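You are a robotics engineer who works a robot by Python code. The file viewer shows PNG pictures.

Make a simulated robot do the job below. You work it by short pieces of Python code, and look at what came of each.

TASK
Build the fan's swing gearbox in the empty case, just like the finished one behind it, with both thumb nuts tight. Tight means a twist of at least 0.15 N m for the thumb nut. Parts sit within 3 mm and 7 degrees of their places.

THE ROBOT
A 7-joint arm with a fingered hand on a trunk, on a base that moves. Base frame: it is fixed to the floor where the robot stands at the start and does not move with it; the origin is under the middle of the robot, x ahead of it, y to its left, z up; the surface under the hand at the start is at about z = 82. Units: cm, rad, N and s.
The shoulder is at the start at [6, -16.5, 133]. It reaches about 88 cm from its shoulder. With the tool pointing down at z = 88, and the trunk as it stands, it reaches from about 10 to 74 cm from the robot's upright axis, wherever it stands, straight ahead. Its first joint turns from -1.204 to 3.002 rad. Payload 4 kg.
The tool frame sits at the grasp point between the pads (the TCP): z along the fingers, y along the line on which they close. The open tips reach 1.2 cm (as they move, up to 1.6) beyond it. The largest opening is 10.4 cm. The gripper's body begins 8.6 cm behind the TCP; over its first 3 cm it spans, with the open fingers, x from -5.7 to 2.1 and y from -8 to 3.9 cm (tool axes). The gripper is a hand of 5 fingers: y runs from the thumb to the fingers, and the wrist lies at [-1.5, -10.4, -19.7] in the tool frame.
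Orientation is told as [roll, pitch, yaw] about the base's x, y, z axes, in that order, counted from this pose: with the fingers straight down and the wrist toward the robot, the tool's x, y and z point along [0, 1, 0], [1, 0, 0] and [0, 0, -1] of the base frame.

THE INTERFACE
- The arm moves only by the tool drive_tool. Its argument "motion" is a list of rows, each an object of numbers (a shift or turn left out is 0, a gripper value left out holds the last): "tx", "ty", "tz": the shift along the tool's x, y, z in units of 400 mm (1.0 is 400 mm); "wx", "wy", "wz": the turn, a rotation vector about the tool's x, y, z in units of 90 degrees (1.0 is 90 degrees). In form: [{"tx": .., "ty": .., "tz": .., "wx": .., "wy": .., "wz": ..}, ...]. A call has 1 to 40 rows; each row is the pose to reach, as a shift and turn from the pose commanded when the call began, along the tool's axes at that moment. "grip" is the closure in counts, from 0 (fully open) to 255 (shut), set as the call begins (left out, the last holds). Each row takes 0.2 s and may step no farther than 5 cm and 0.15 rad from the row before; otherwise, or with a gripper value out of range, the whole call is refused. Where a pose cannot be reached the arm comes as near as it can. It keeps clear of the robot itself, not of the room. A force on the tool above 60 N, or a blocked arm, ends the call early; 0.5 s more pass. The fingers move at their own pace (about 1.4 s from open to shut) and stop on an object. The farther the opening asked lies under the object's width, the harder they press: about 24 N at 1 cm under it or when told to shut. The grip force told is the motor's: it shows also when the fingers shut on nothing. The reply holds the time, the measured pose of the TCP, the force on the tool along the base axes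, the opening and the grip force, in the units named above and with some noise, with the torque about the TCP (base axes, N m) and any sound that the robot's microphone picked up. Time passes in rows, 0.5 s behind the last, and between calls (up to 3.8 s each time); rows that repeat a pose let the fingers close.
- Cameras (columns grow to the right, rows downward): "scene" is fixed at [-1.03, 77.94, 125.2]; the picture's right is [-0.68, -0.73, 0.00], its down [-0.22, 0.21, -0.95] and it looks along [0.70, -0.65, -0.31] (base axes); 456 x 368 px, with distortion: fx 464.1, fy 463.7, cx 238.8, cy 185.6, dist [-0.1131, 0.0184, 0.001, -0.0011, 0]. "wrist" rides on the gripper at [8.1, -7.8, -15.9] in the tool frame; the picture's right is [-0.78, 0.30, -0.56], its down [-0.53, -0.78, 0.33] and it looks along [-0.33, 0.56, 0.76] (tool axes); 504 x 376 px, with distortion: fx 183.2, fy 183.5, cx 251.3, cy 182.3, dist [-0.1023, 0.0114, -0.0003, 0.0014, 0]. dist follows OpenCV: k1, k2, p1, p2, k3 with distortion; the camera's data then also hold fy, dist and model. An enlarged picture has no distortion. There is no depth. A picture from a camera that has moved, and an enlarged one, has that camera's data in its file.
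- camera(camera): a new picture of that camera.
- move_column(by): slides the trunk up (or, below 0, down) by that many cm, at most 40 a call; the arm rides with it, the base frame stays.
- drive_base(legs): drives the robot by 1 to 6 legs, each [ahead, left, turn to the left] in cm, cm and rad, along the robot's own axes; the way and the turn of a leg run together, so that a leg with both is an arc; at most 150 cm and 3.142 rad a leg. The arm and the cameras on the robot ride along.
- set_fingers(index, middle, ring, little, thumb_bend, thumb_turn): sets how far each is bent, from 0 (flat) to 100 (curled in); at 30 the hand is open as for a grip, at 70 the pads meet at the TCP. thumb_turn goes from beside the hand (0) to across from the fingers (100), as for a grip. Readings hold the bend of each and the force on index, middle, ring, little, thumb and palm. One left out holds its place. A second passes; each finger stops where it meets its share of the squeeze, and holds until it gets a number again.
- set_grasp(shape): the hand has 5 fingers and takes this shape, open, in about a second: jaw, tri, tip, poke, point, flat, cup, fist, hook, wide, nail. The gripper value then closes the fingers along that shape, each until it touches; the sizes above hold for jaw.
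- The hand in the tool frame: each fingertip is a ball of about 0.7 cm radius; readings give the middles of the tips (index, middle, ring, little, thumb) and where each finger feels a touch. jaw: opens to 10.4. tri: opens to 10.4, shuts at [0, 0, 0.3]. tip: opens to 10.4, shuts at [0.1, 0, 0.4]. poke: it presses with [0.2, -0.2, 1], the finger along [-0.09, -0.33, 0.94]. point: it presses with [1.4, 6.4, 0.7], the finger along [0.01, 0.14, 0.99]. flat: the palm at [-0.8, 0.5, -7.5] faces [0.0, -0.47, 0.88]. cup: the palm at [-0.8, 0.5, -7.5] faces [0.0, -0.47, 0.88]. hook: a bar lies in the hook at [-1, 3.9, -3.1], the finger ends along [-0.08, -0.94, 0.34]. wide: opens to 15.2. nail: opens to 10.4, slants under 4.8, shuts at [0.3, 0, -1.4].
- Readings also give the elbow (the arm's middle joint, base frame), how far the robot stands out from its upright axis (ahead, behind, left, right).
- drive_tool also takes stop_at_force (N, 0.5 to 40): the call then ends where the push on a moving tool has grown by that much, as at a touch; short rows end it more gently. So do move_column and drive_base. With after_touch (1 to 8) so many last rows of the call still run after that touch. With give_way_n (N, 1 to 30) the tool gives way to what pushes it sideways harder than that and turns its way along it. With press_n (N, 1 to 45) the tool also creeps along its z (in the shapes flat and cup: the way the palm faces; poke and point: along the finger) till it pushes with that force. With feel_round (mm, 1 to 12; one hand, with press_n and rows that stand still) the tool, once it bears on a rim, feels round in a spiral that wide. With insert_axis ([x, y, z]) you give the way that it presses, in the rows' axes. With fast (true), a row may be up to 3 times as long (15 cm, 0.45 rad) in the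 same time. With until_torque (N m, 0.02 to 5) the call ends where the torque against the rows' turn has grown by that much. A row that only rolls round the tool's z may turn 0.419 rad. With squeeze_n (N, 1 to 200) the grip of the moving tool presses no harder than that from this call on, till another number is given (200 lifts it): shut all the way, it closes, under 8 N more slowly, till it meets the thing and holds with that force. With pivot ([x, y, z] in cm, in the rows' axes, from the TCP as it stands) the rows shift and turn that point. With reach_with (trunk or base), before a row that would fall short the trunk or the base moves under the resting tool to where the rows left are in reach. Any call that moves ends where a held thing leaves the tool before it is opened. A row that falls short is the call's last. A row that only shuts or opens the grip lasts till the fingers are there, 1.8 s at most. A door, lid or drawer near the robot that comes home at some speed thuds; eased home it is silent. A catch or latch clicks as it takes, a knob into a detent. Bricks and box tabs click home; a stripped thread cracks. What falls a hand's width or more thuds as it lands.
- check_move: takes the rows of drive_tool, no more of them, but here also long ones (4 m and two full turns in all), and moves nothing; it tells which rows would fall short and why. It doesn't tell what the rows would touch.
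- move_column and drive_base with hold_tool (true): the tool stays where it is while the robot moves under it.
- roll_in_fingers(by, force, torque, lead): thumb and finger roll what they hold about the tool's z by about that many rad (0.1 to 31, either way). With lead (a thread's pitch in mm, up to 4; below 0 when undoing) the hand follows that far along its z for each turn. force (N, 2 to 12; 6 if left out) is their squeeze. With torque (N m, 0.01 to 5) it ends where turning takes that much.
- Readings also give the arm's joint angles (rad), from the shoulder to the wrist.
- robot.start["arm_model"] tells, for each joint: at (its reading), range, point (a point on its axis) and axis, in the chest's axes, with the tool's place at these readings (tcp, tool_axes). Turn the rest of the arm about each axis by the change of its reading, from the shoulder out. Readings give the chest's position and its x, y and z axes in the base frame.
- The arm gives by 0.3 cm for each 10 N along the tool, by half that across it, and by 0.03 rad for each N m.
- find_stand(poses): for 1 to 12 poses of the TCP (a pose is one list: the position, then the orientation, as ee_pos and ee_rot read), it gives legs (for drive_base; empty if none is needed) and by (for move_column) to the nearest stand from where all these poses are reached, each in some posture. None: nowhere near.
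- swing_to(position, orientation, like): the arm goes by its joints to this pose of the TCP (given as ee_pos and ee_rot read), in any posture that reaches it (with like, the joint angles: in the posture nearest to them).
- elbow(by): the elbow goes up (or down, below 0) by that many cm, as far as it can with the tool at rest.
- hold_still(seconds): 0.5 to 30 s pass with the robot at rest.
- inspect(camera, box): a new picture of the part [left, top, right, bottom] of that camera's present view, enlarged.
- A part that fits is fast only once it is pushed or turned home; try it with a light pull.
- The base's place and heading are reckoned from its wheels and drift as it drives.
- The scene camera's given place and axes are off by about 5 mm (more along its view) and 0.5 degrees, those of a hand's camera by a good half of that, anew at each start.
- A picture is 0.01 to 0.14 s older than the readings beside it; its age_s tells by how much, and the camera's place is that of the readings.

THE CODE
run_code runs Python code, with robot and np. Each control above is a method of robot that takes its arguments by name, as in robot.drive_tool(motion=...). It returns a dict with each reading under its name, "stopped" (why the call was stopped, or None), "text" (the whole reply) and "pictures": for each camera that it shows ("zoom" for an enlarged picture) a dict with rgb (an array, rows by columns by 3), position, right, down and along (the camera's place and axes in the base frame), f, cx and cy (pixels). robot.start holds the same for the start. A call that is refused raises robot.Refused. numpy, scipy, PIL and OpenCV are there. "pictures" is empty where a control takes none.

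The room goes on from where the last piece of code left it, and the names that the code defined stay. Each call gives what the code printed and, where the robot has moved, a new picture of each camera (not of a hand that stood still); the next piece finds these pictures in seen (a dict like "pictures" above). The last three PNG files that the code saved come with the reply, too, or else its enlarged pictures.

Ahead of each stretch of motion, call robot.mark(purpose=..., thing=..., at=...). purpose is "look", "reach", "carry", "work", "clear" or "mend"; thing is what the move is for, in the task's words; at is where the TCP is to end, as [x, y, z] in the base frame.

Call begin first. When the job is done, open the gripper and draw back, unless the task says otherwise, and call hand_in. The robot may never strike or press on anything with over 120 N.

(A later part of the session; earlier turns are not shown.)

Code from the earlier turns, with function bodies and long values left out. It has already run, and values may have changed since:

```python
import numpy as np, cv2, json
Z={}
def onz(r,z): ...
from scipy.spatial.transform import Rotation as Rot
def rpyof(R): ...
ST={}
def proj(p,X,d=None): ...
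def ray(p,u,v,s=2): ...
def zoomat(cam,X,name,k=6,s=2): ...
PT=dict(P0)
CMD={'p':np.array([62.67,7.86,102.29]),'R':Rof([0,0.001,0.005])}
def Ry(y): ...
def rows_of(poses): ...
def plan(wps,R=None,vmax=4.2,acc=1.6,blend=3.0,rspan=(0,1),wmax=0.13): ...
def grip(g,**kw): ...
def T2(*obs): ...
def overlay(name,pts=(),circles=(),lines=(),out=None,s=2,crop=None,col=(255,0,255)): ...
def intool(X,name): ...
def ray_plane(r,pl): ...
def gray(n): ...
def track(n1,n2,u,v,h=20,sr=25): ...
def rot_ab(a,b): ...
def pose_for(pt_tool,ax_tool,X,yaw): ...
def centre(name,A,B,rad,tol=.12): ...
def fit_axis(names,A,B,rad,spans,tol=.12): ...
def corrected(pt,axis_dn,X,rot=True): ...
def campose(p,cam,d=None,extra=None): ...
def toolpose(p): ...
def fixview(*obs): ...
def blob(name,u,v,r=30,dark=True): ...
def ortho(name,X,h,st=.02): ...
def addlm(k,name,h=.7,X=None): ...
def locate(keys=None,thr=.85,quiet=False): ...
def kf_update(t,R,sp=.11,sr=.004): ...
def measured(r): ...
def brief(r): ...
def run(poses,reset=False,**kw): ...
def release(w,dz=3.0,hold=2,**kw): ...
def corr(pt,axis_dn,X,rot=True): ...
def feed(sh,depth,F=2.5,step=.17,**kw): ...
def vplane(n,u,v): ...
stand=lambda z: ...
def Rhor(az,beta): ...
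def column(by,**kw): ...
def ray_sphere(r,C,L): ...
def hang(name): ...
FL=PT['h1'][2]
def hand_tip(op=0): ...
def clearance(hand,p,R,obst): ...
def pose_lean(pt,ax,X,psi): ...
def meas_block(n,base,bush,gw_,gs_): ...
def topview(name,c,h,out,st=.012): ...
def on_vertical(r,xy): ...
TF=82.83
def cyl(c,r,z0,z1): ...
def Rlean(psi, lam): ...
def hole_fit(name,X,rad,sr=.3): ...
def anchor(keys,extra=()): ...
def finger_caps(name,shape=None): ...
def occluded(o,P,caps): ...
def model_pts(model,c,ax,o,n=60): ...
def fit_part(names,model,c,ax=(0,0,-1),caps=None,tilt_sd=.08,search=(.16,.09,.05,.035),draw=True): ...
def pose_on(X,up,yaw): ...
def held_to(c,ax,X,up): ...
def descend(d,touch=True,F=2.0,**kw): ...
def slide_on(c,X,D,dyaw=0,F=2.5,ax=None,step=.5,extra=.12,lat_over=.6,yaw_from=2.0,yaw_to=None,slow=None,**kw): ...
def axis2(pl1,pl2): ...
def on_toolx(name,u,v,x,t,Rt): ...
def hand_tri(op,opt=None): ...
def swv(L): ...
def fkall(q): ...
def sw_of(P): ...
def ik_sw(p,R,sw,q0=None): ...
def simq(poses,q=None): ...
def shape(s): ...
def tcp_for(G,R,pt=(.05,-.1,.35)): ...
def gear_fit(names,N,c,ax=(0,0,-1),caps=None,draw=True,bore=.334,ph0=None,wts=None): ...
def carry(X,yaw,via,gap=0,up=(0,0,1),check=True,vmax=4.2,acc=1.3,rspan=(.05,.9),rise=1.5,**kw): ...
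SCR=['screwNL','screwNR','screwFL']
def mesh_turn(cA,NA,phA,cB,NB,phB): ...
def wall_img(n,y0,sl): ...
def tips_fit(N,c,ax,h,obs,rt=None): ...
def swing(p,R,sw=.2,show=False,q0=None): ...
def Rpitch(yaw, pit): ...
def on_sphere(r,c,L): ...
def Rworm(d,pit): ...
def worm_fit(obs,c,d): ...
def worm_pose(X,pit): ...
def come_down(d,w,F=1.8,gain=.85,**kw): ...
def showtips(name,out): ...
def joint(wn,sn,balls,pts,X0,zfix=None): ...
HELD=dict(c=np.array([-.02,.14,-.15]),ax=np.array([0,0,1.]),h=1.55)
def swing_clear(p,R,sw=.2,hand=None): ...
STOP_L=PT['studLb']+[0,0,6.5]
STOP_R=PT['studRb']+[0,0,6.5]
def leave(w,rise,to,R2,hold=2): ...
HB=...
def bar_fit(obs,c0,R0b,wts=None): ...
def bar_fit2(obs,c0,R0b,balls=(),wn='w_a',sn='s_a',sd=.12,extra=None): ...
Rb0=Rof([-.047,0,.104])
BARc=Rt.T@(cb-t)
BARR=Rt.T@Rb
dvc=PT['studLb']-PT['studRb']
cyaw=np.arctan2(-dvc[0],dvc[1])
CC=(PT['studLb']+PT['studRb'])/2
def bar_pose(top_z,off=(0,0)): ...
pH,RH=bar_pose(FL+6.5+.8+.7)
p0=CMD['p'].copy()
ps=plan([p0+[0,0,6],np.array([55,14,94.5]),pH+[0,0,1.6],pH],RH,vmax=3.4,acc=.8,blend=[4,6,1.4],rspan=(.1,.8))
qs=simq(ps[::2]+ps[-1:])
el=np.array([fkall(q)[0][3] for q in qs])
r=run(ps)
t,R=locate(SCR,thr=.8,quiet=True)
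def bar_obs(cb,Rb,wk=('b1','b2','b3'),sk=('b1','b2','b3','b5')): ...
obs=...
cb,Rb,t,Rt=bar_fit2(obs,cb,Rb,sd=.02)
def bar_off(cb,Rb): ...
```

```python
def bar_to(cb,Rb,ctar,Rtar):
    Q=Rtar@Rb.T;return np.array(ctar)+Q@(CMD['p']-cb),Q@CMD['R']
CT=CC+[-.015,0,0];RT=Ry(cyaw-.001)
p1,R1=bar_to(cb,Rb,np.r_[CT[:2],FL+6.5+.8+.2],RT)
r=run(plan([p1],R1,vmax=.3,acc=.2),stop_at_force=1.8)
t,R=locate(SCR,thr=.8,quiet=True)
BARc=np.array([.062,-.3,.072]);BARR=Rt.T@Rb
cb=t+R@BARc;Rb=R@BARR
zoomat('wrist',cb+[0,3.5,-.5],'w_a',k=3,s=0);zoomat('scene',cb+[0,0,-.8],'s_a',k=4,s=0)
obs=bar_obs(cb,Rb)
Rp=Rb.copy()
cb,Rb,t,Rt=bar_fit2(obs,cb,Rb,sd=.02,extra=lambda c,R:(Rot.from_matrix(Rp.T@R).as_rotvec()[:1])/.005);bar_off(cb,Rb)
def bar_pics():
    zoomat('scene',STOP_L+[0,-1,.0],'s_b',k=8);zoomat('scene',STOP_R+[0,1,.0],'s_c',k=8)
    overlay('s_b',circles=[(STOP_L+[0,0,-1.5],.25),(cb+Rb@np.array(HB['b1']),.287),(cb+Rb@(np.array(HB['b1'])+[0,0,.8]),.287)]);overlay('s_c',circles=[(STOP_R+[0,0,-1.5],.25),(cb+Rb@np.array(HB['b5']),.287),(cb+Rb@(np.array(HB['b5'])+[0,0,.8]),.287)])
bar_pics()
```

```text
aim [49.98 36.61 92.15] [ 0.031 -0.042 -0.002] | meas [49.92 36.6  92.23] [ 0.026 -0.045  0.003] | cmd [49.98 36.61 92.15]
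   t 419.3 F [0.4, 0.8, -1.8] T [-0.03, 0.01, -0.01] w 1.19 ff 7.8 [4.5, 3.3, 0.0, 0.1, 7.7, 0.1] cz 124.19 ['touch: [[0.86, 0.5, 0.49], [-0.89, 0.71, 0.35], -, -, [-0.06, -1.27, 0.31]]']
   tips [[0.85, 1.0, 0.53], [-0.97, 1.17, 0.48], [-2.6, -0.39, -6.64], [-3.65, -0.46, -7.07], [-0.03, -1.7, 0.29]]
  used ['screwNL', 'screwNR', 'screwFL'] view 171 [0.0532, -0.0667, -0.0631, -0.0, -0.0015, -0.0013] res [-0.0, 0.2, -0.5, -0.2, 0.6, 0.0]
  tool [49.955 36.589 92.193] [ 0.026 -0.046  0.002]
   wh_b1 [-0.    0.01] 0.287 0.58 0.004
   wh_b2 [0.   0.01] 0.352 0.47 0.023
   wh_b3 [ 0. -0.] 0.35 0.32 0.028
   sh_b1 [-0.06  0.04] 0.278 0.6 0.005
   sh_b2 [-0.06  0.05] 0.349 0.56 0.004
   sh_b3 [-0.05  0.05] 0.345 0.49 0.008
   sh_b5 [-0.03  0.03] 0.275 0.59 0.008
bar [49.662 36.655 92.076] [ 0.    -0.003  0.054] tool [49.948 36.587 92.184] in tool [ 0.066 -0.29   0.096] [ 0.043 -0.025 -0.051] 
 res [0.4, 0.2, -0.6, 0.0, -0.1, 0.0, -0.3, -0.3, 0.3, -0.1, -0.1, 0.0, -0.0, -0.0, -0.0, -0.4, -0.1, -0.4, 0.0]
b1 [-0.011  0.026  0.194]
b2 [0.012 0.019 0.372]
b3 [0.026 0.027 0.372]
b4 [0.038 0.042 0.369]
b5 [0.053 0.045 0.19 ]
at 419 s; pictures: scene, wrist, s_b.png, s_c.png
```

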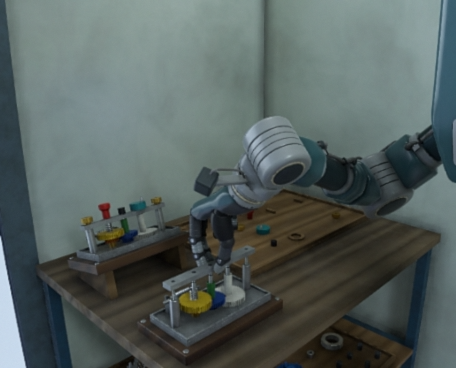

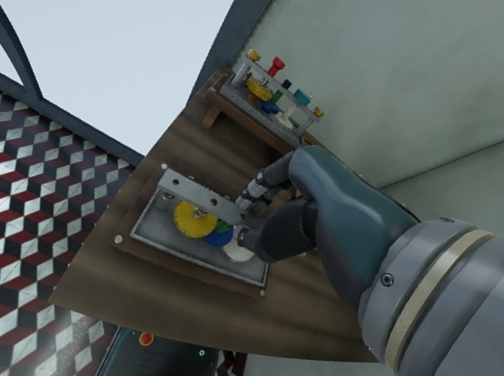

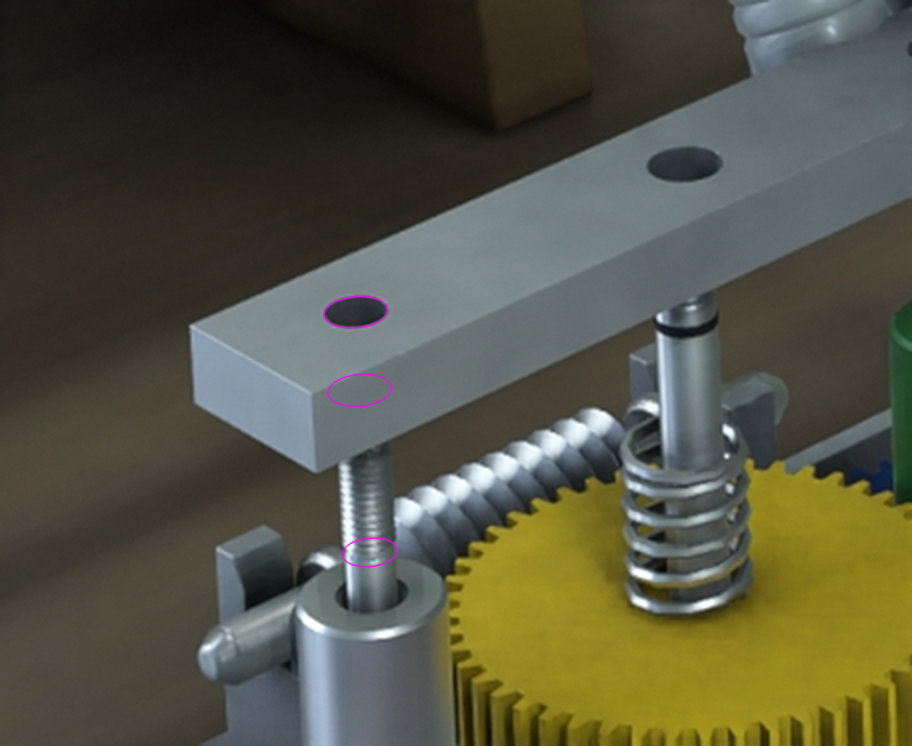

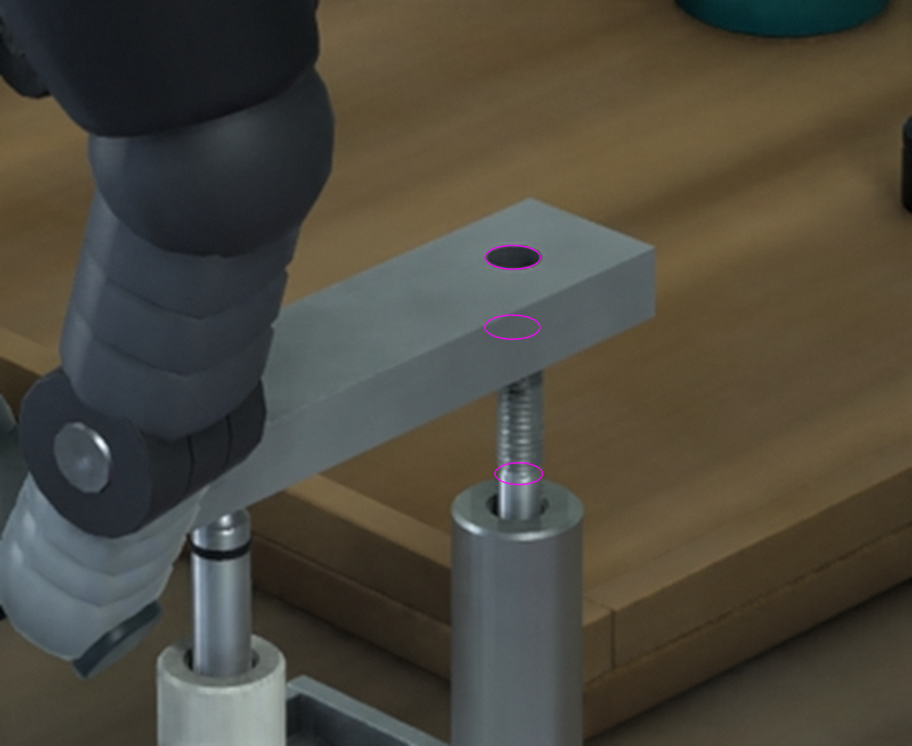

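```python
p0,Rc=CMD['p'].copy(),CMD['R'].copy();Q=Rot.from_rotvec([0,0,-.002]).as_matrix()
r=run([(p0+np.array([-.025,-.025,0])*min(1,z/.2)-[0,0,z],Q@Rc) for z in (.12,.26,.4,.55,.72,.9,1.05)],stop_at_force=2.2);print(r['stopped'])
t,R=locate(SCR,thr=.8,quiet=True);cb=t+R@BARc;Rb=R@BARR;bar_off(cb,Rb)
zoomat('wrist',cb+[0,3.5,-.5],'w_a',k=3);bar_pics()
```

```text
aim [49.95 36.59 91.1 ] [ 0.031 -0.042 -0.004] | meas [49.92 36.63 90.96] [ 0.027 -0.045 -0.   ] | cmd [49.93 36.59 91.04]
   t 421.9 F [1.0, 0.7, -0.7] T [0.0, -0.01, 0.0] w 1.18 ff 7.5 [4.8, 3.2, 0.0, 0.0, 7.8, 0.0] cz 124.14 ['touch: [[0.86, 0.57, 0.48], [-0.91, 0.7, 0.39], -, -, [0.01, -1.23, 0.26]]']
   tips [[0.85, 1.0, 0.53], [-0.97, 1.17, 0.48], [-2.6, -0.39, -6.64], [-3.65, -0.46, -7.07], [-0.03, -1.7, 0.29]]
None
  used ['screwNL', 'screwNR', 'screwFL'] view 172 [-0.0241, -0.0602, 0.1081, -0.0026, -0.0004, 0.001] res [-0.3, 0.4, 0.4, -0.2, 0.3, -0.3]
  tool [49.889 36.538 91.082] [ 0.025 -0.045  0.001]
b1 [-0.073 -0.027 -0.881]
b2 [-0.054 -0.034 -0.704]
b3 [-0.045 -0.026 -0.705]
b4 [-0.037 -0.011 -0.71 ]
b5 [-0.028 -0.009 -0.89 ]
at 422 s; pictures: scene, wrist, w_a.png, s_b.png, s_c.png
```

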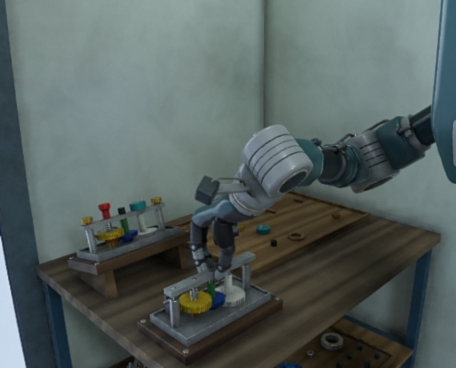

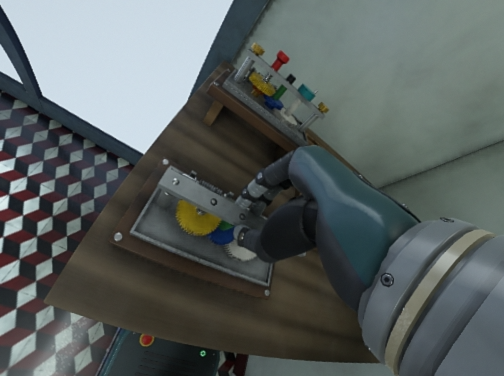

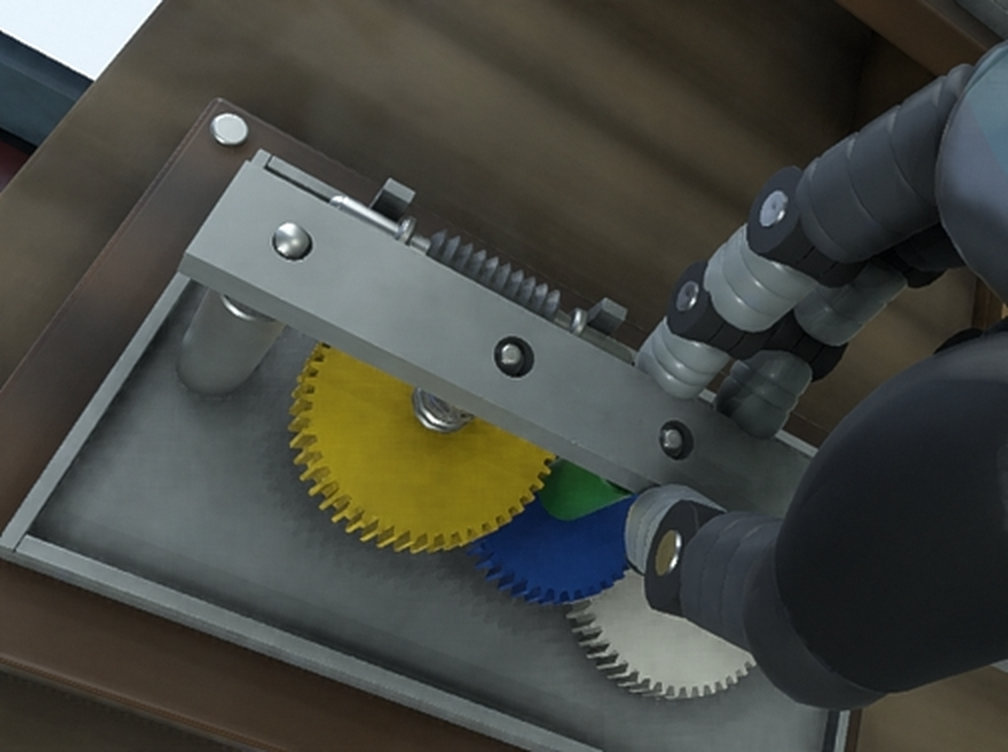

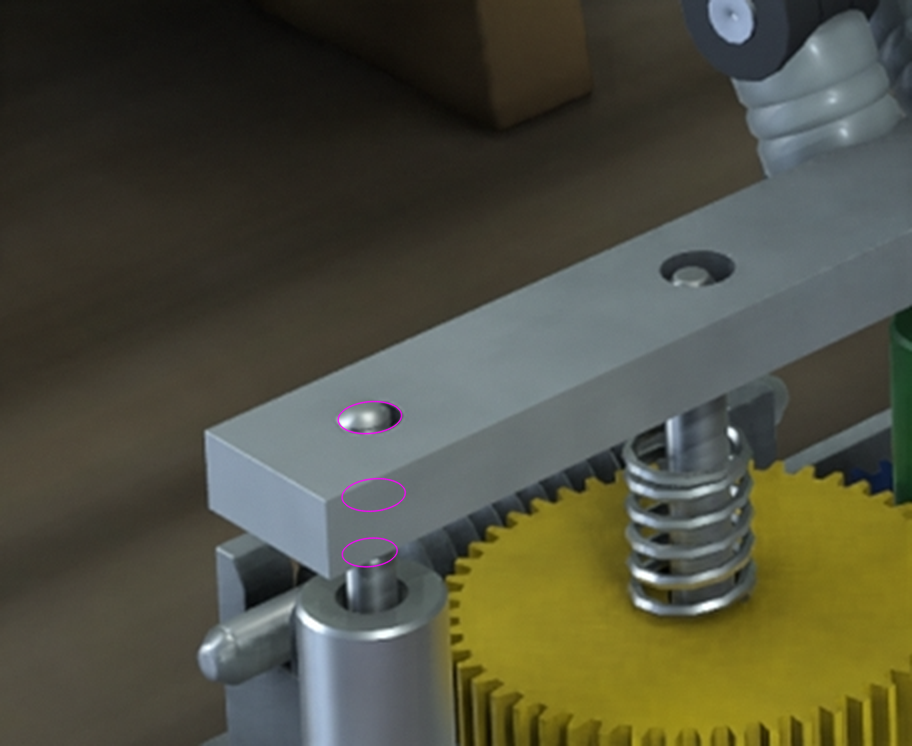

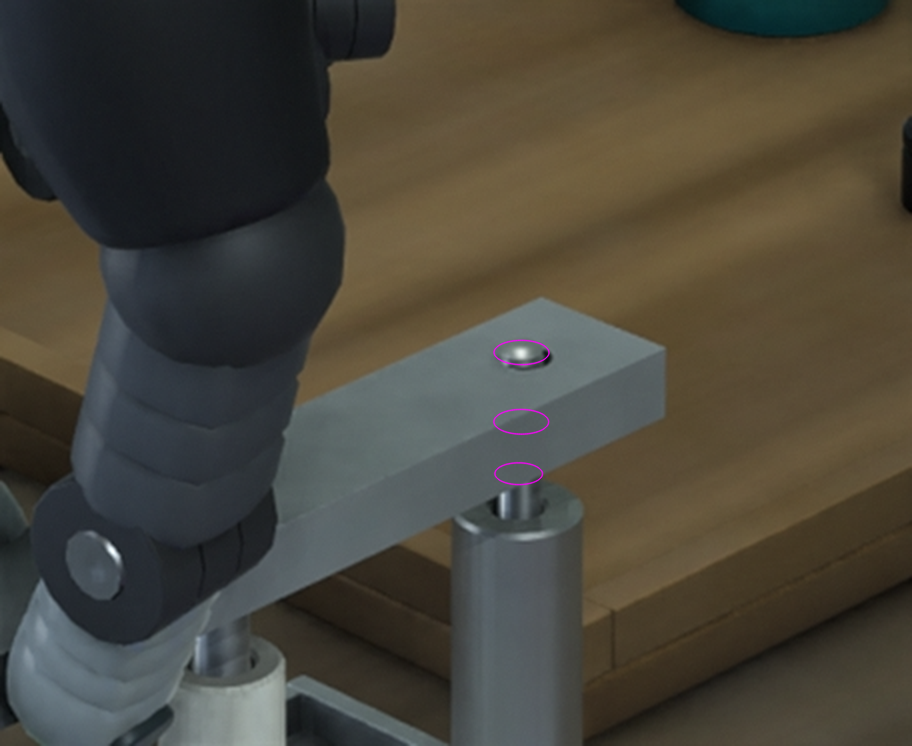

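```python
p0,Rc=CMD['p'].copy(),CMD['R'].copy()
r=run([(p0+np.array([.02,.015,0])*min(1,z/.2)-[0,0,z],Rc) for z in (.15,.4,.65,.85,.98,1.06,1.12)],stop_at_force=2.5);print(r['stopped'])
t,R=locate(SCR,thr=.8,quiet=True);cb=t+R@BARc;Rb=R@BARR;bar_off(cb,Rb)
zoomat('wrist',cb+[0,3.5,-.5],'w_a',k=3);bar_pics()
```

```text
aim [49.95 36.61 89.92] [ 0.03  -0.043 -0.004] | meas [49.84 36.6  90.1 ] [ 0.025 -0.044  0.001] | cmd [49.95 36.61 90.06]
   t 423.9 F [2.1, 0.9, 1.1] T [-0.02, 0.0, -0.02] w 1.2 ff 7.4 [5.7, 3.7, 0.0, 0.0, 7.6, 0.0] cz 124.18 ['touch: [[0.89, 0.6, 0.41], [-0.89, 0.68, 0.4], -, -, [-0.06, -1.12, 0.32]]', "stopped in row 7: the force on the tool changed by as much as was asked; the commanded pose now lies on the row's line, as far along as the tool got"]
   tips [[0.85, 1.0, 0.53], [-0.97, 1.17, 0.48], [-2.6, -0.39, -6.64], [-3.65, -0.46, -7.07], [-0.03, -1.7, 0.29]]
stopped in row 7: the force on the tool changed by as much as was asked; the commanded pose now lies on the row's line, as far along as the tool got
  used ['screwNL', 'screwNR', 'screwFL'] view 173 [0.0089, -0.0639, 0.0334, 0.0001, -0.0018, -0.0014] res [0.5, 0.5, -0.4, 0.3, 0.0, -0.9]
  tool [49.855 36.555 90.089] [ 0.025 -0.045  0.001]
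b1 [-0.107 -0.01  -1.88 ]
b2 [-0.088 -0.018 -1.7  ]
b3 [-0.078 -0.01  -1.699]
b4 [-0.07   0.005 -1.701]
b5 [-0.06   0.007 -1.878]
at 424 s; pictures: scene, wrist, w_a.png, s_b.png, s_c.png
```

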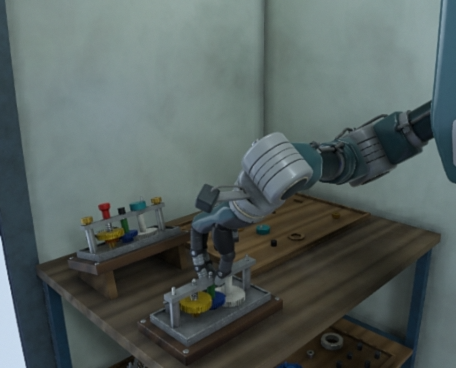

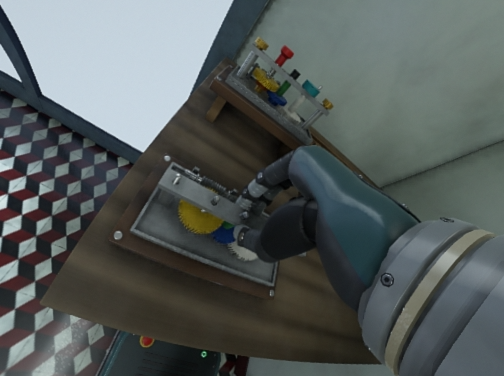

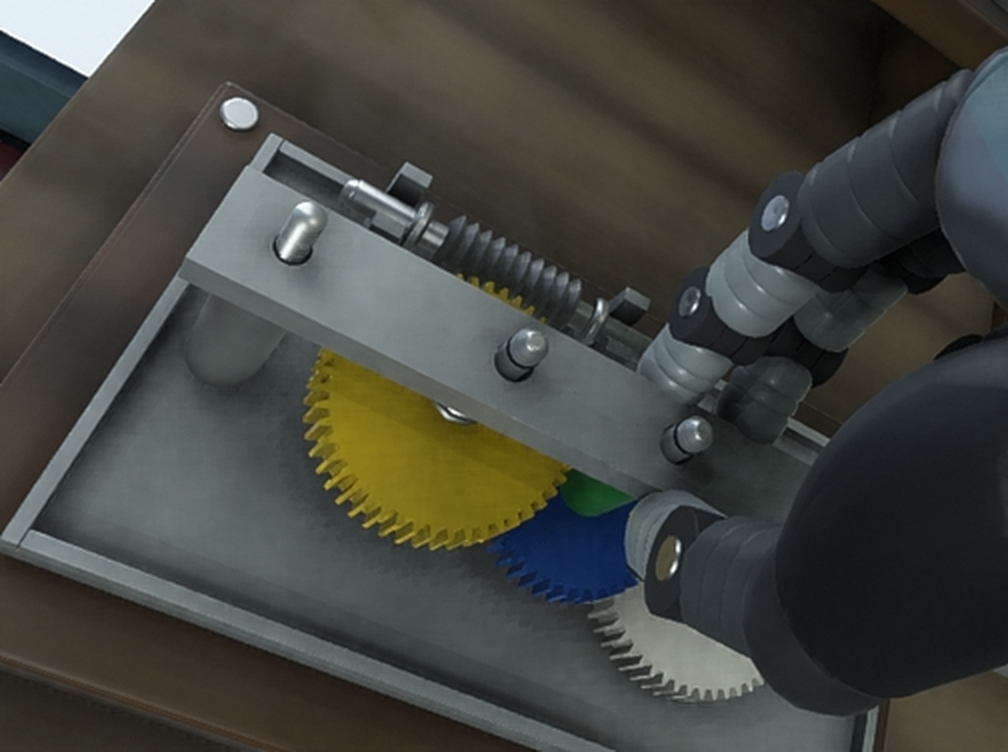

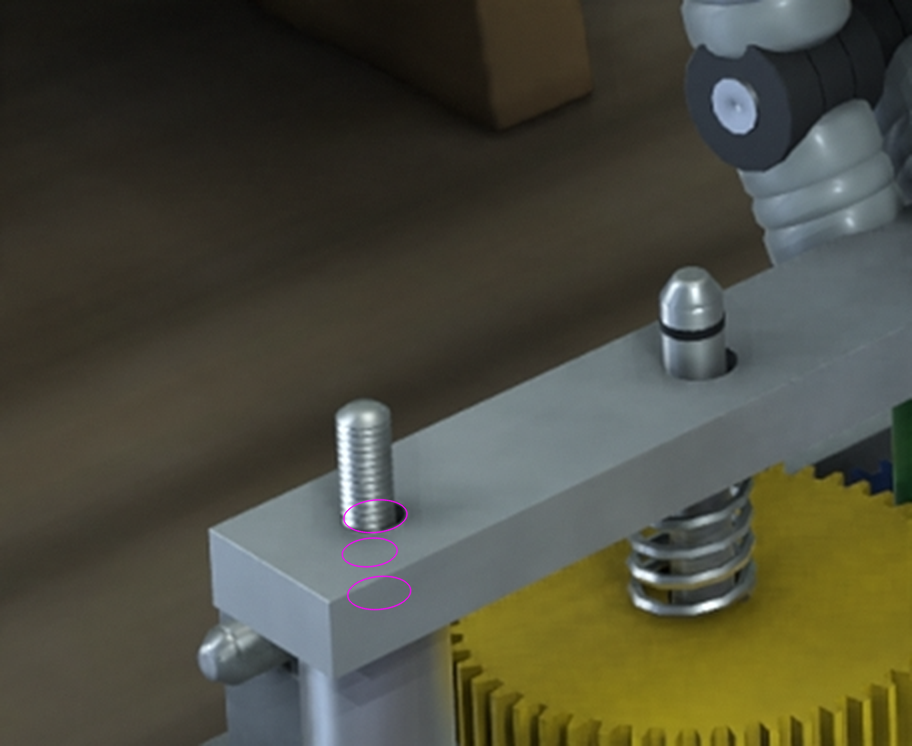

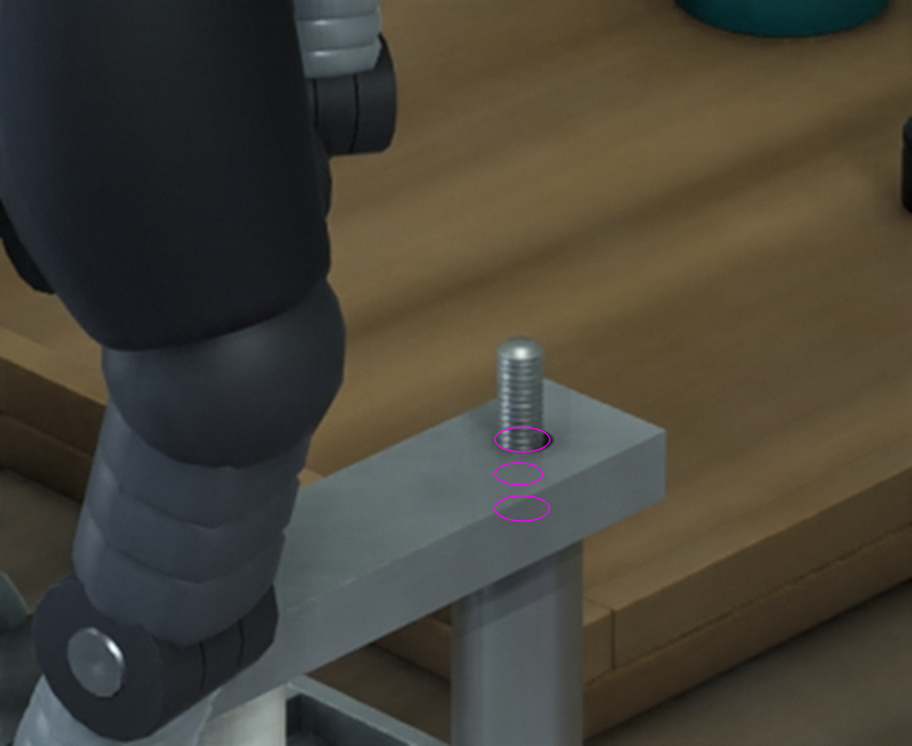

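```python
robot.mark(purpose='clear',thing='bridge',at=[52,28,95.5])
leave(3.0,5.0,np.array([52.5,27,95.5]),Ry(-.02))
Rg=Ry(-.05);pg=tcp_for(np.r_[PT['nut1'][:2],TF+.88],Rg,(.05,-.08,.35));print(pg)
b=swing_clear(pg+[0,0,3.0],Rg,hand=hand_tri(1.4));print(b)
if b[0]>1.5:
    robot.mark(purpose='reach',thing='thumb nut',at=[float(v) for v in pg])
    swing(pg+[0,0,3.0],Rg,.2);shape('tip')
    t,R=anchor(['sh1b','sh2b','sh3b'])
    zoomat('scene',PT['h2']+[0,0,3],'s_b',k=4)
    zoomat('wrist',PT['nut1'],'w_a',k=4);zoomat('scene',PT['nut1']+[0,0,1],'s_a',k=8)
    for n in ['w_a','s_a']: print(n,2*proj(Z[n],PT['nut1']))
```

```text
aim [52.5 27.  95.5] [ 0.    0.   -0.02] | meas [52.47 26.82 95.46] [ 0.005  0.003 -0.017] | cmd [52.49 26.95 95.48]
   t 427.3 F [0.0, 0.2, -0.4] T [0.01, -0.01, 0.04] w 3.04 ff 0.2 [0.0, 0.0, 0.1, 0.1, 0.0, 0.0] cz 124.17 []
   tips [[0.79, 2.14, 0.44], [-0.84, 2.19, 0.38], [-2.52, -0.71, -5.56], [-3.6, -0.85, -6.22], [0.07, -2.3, 0.28]]
[72.674  9.558 84.06 ]
(3.63, 'thumb', 'stR', np.float64(0.0))
swing meas [72.7   9.57 87.1 ] [ 0.004  0.    -0.05 ] elbow [35.17, -4.49, 95.81] None
   t 430.2 F [-0.1, 0.3, 0.4] T [0.0, 0.02, 0.01] w 3.04 ff 0.0 [0.1, 0.1, 0.0, 0.0, 0.0, 0.0] cz 124.32 []
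   tips [[0.79, 2.14, 0.44], [-0.84, 2.19, 0.38], [-2.52, -0.71, -5.56], [-3.6, -0.85, -6.22], [0.07, -2.3, 0.28]]
   t 431.1 F [0.4, -0.3, -0.6] T [-0.01, -0.01, 0.01] w 10.38 ff 0.0 [0.0, 0.0, 0.0, 0.0, 0.1, 0.0] cz 124.32 []
   tips [[0.13, 5.96, 0.21], [-0.94, -0.35, -4.45], [-2.52, -0.71, -5.56], [-3.6, -0.85, -6.22], [0.01, -5.89, 0.19]]
   sh1b [-0.07  0.02] 0.356 0.54 0.005 True
   sh2b [-0.05  0.05] 0.356 0.55 0.006 True
   sh3b [-0.04  0.06] 0.356 0.54 0.005 True
view 176 [0.0008, -0.0216, 0.0461, 0.0003, -0.0007, -0.0015] res [-0.1, -0.6, 0.3, 0.3, -0.1, 0.3]
  tool [72.748  9.573 87.103] [ 0.004 -0.001 -0.051] cmd [72.674  9.558 87.06 ]
w_a [508.449 364.05 ]
s_a [451.817 438.726]
at 431 s; pictures: scene, wrist, s_b.png, w_a.png, s_a.png
```

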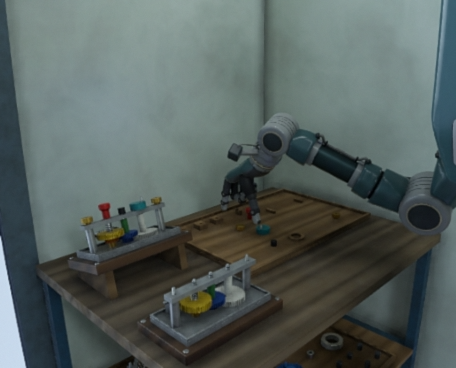

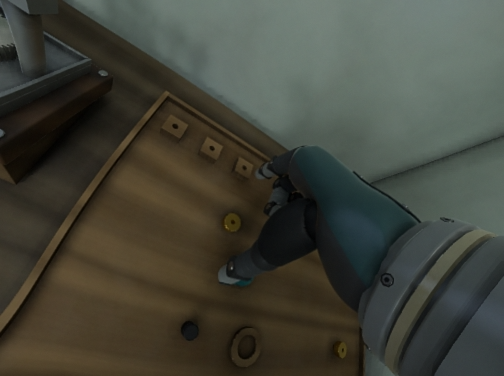

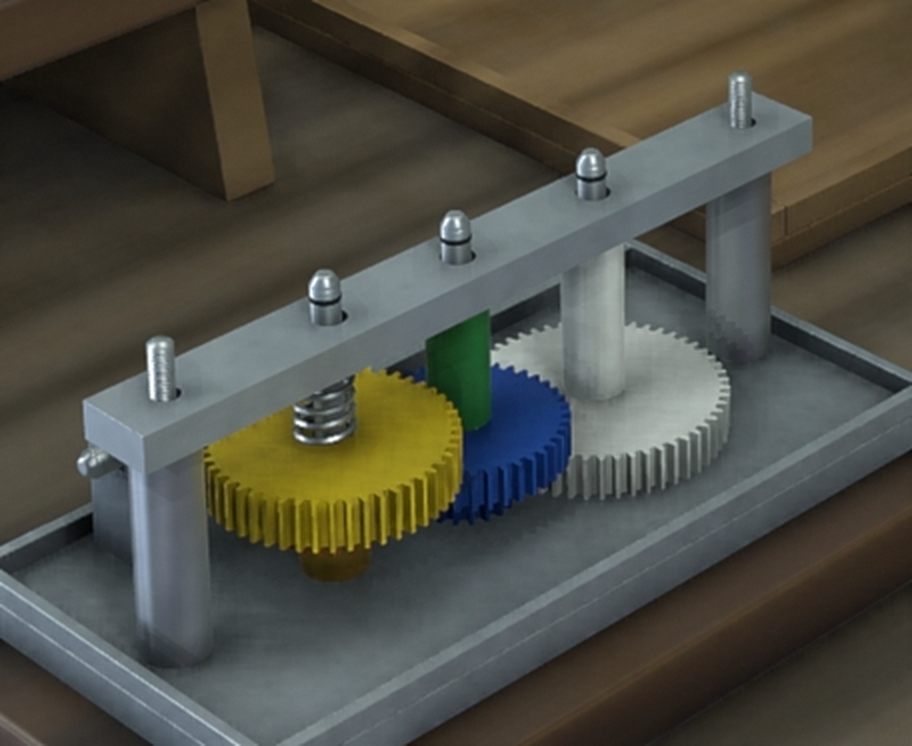

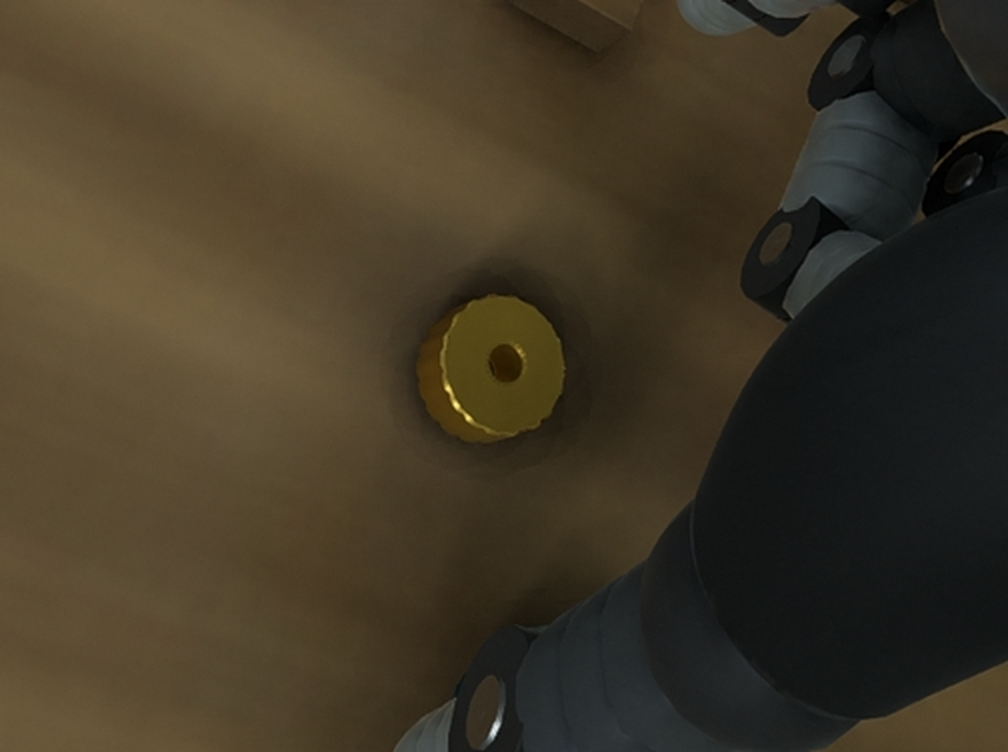

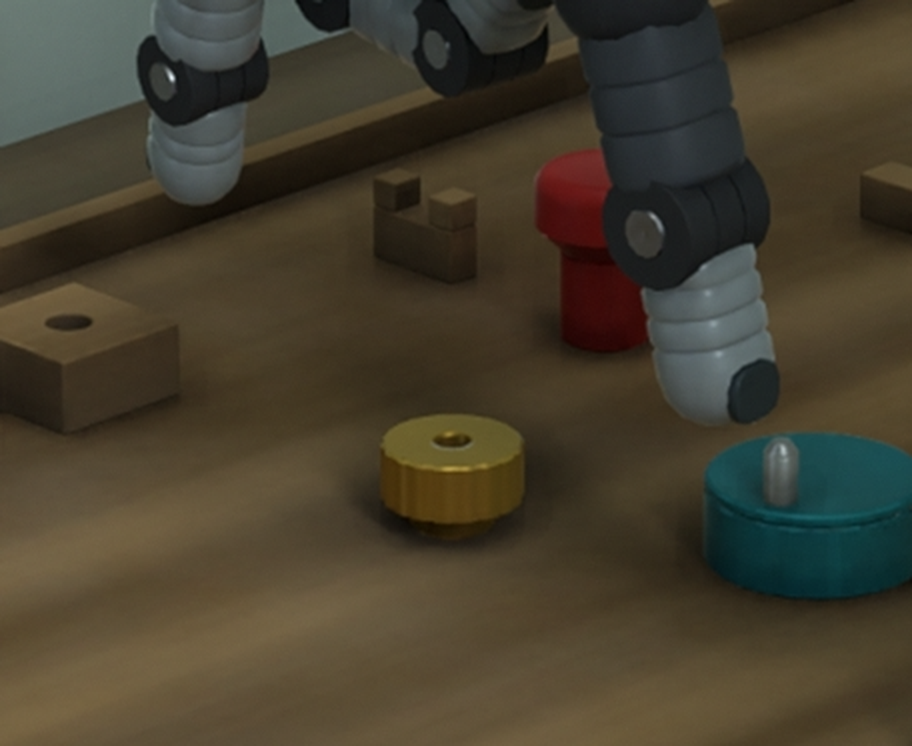

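```python
X,e=T2(('w_a',506,362),('s_a',452,440));print(X,e);X=onz(ray(Z['w_a'],506,362),84.15);PT['nut1']=X
pg=tcp_for(np.r_[X[:2],TF+.9],R,(.05,-.08,.35));d=pg-t;print(d)
come_down(d,3.1,gain=1.0)
t,R=anchor(['sh1b','sh2b','sh3b'])
zoomat('wrist',PT['nut1'],'w_a',k=5);zoomat('scene',PT['nut1']+[0,0,.5],'s_a',k=8)
for n in ['w_a','s_a']: print(n,2*proj(Z[n],PT['nut1']))
```

```text
[72.601  9.635 84.131] [0.022 0.022]
[-0.064  0.032 -3.023]
aim [72.61  9.59 84.04] [ 0.    0.   -0.05] | meas [72.55  9.53 84.15] [ 0.004  0.001 -0.051] | cmd [72.59  9.57 84.08]
   t 433.2 F [0.8, -0.4, -1.2] T [-0.04, 0.03, -0.01] w 3.08 ff 0.0 [0.0, 0.1, 0.0, 0.0, 0.0, 0.1] cz 124.07 []
   tips [[0.05, 2.19, 0.49], [-0.77, -0.42, -4.78], [-2.52, -0.71, -5.56], [-3.6, -0.85, -6.22], [0.02, -2.3, 0.29]]
   sh1b [-0.04  0.01] 0.358 0.55 0.006 True
   sh2b [-0.03 -0.03] 0.36 0.55 0.007 True
   sh3b [-0.01 -0.08] 0.36 0.55 0.008 True
view 177 [0.1198, -0.0007, -0.1065, 0.0012, -0.0003, -0.0001] res [0.8, 0.4, 0.2, -0.4, -1.1, -0.2]
  tool [72.624  9.589 84.097] [ 0.004  0.    -0.051] cmd [72.59   9.572 84.077]
w_a [507.339 382.425]
s_a [448.839 407.45 ]
at 433 s; pictures: scene, wrist, w_a.png, s_a.png
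```

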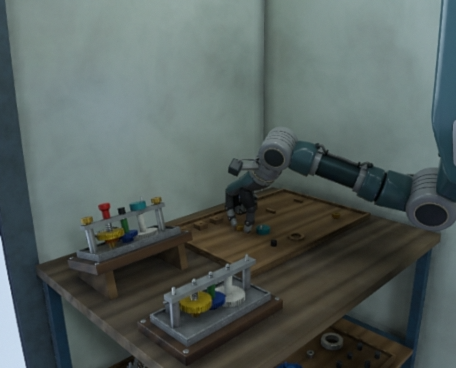

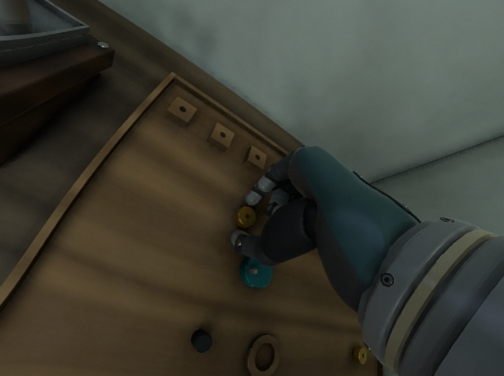

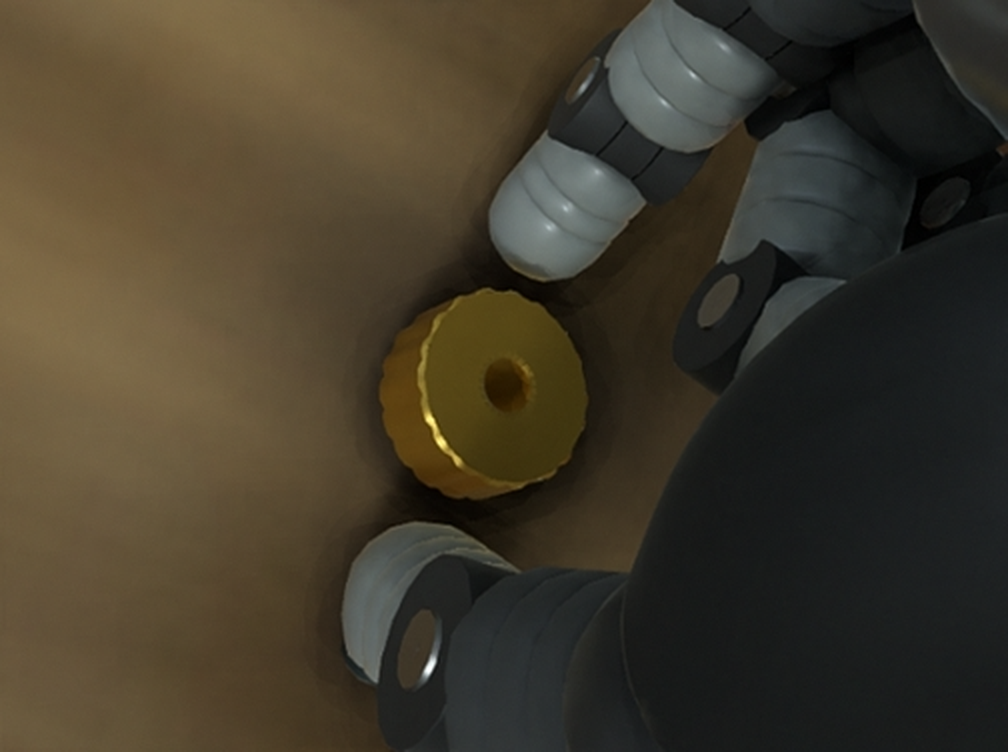

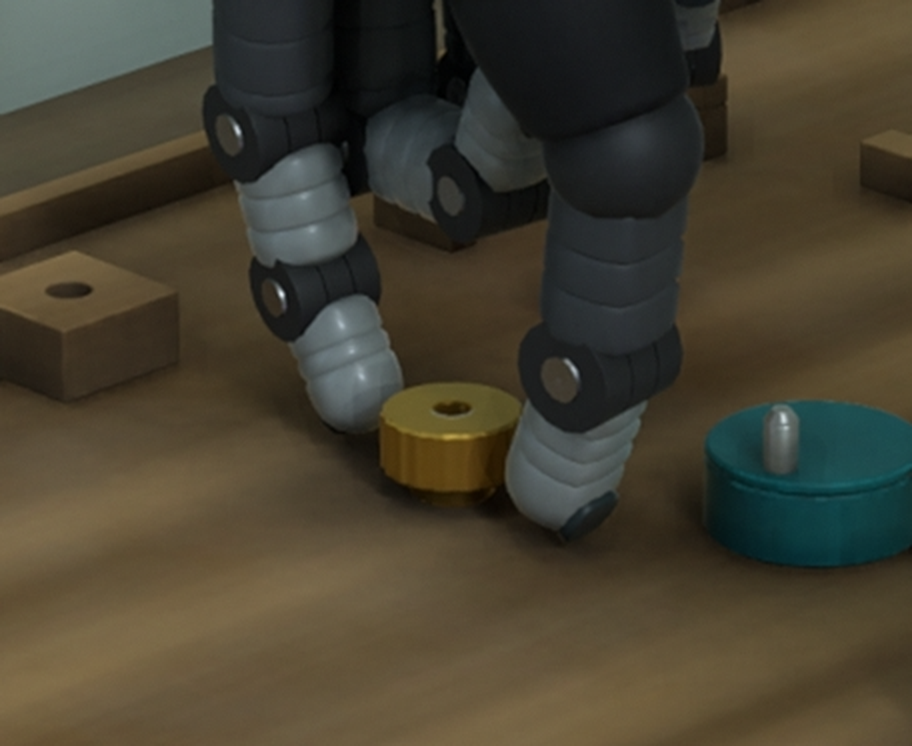

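```python
t,R,X,P,Bt=joint('w_a','s_a',[(0,(545,224),(357,388)),(4,(414,594),(560,477))],[(84.14,(509,383),(451,408))],PT['nut1'])
Pt=intool(X,'w_a');print(Pt)
if abs(P[0]-.05)<.08 and abs(P[1]+.1)<.2:
    grip(255,squeeze_n=4.5)
    zoomat('wrist',PT['nut1'],'w_a',k=5);zoomat('scene',PT['nut1']+[0,0,.5],'s_a',k=8)
    HELD.update(c=np.array([Pt[0],-.08,Pt[2]]),ax=np.array([0,-.02,1.]),h=1.32)
    p0=CMD['p'].copy();via=[p0+[0,0,6.5],np.array([56,27,94.5])]
    carry(STOP_L,.7,via,gap=.5,check=True,rspan=(.12,.9))
```

```text
tool [72.52  9.62 84.2 ] part [72.56  9.63 84.15] balls [[0.02, 2.16, 0.45], [0.11, -2.33, 0.29]] part in tool [0.01 0.04 0.37] contact z 83.83 rms 0.86
[0.009 0.043 0.053]
aim [72.59  9.57 84.08] [ 0.001  0.    -0.05 ] | meas [72.57  9.53 84.16] [ 0.004  0.001 -0.051] | cmd [72.59  9.57 84.08]
   t 434.3 F [0.0, -0.1, -0.2] T [-0.03, 0.0, 0.03] w 1.57 ff 4.4 [3.7, 0.0, 0.0, 0.0, 3.7, 0.0] cz 124.07 ['mean force: [-0.1, 0.14, 0.09]', 'touch: [[-0.09, 1.02, 0.36], -, -, -, [0.13, -1.08, 0.36]]']
   tips [[0.03, 1.55, 0.46], [-0.75, -0.42, -4.9], [-2.54, -0.68, -5.84], [-3.61, -0.78, -6.43], [0.05, -1.68, 0.38]]
rows 15 elbow y min -7.1 z min 94.9 q end [ 0.54 -0.24 -1.09  1.73  0.07 -1.58  0.51]
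every row is in reach
fingertips at the last pose, as now bent (base frame): [[50.5, 45.3, 92.5], [49.5, 43.4, 97.8], [50.3, 41.9, 98.7], [50.9, 41.0, 99.3], [48.0, 43.2, 92.5]]
at 434 s; pictures: scene, wrist, w_a.png, s_a.png
```

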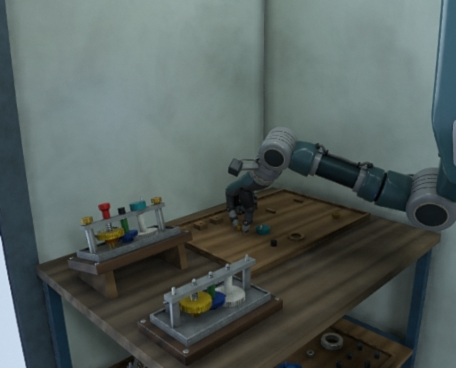

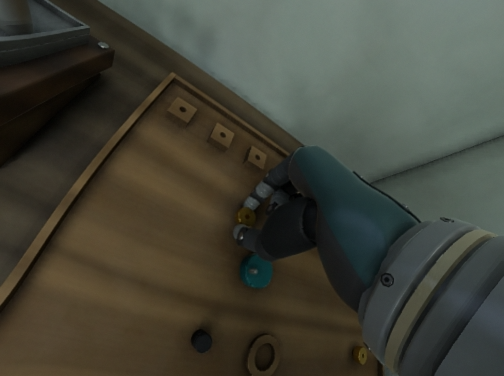

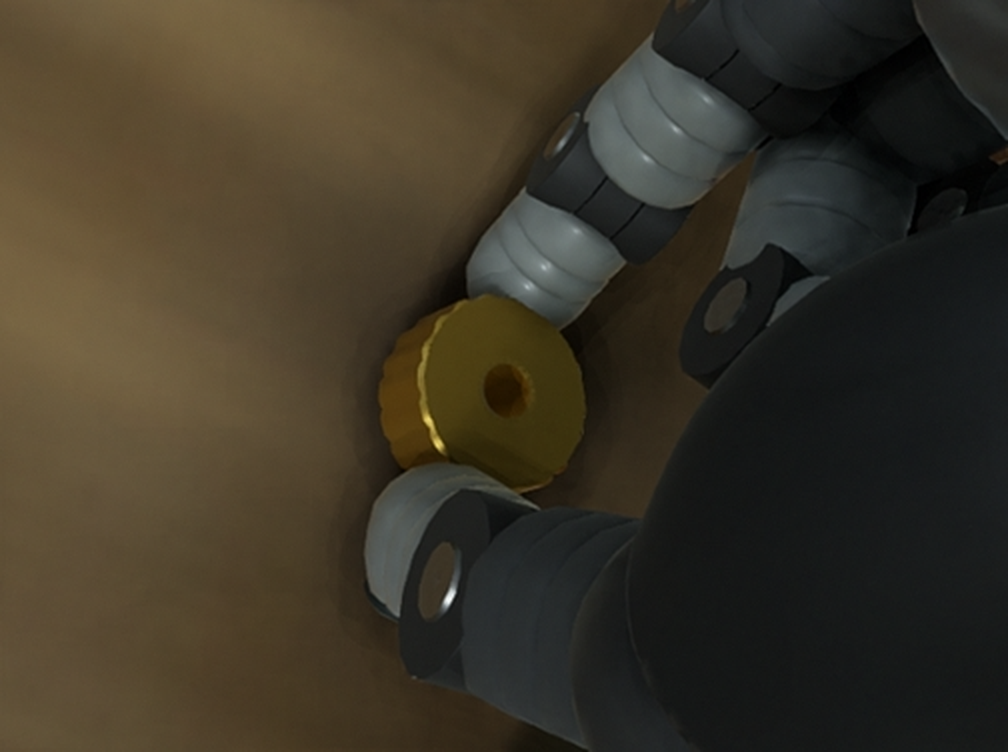

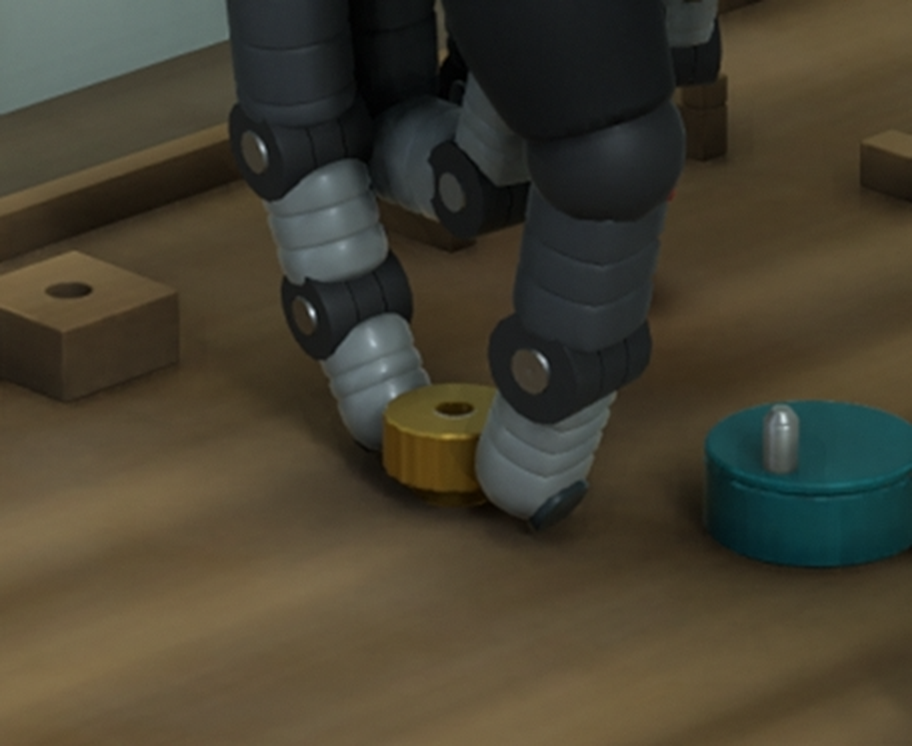

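```python
HELD.update(c=np.array([.02,-.02,.03]),ax=np.array([0,-.02,1.]),h=1.32)
robot.mark(purpose='carry',thing='thumb nut',at=[49.3,44.3,92.2])
carry(STOP_L,.7,via,gap=.5,check=False,rspan=(.12,.9))
t,R=locate(SCR,thr=.8,quiet=True)
c=t+R@HELD['c'];ax=R@HELD['ax']
zoomat('wrist',c+ax*1.2,'w_a',k=6);zoomat('scene',c+ax*1.2,'s_a',k=8)
M_N=[('top',0,.29),('back',.03,1.0),('low',.8,1.0),('side',.15,.7,1.01),('low',1.32,.58)]
c1,ax1=fit_part(['w_a','s_a'],M_N,c,ax)
print('bottom',c1+ax1*1.32-STOP_L,'top',c1-STOP_L,2*proj(Z['s_a'],STOP_L))
print([l for l in ST['text'].split('\n') if 'allow' in l])
```

```text
rows 15 elbow y min -7.1 z min 94.9 q end [ 0.54 -0.24 -1.09  1.73  0.07 -1.58  0.51]
aim [49.29 44.27 92.94] [ 0.   -0.02  0.7 ] | meas [49.24 44.44 92.96] [ 0.    -0.016  0.7  ] | cmd [49.28 44.34 92.94]
   t 438.0 F [0.2, -0.3, -0.8] T [-0.01, 0.01, 0.03] w 1.39 ff 4.6 [4.7, 0.0, 0.0, 0.1, 4.7, 0.0] cz 124.22 ['touch: [[-0.02, 0.99, 0.47], -, -, -, [0.13, -0.95, 0.35]]']
   tips [[0.03, 1.55, 0.46], [-0.79, -0.32, -5.6], [-2.49, -0.51, -6.29], [-3.71, -0.62, -6.76], [0.02, -1.62, 0.34]]
  used ['screwNL', 'screwFL'] view 179 [-0.0543, -0.0265, 0.0145, -0.0007, 0.0009, 0.0005] res [-0.2, 0.4, 0.2, -0.3]
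  tool [49.208 44.382 92.983] [ 0.    -0.013  0.701]
  fit [49.134 44.397 92.966] axis [ 0.018 -0.026 -0.999] tilt deg 1.8 n [124, 148] inl 0.86
bottom [-0.106  0.094  0.562] top [-0.13   0.128  1.881] [473.7   422.964]
["joints allow a turn about the tool's z of: [0.698, -2.269]"]
at 438 s; pictures: scene, wrist, w_a.png, s_a.png
```

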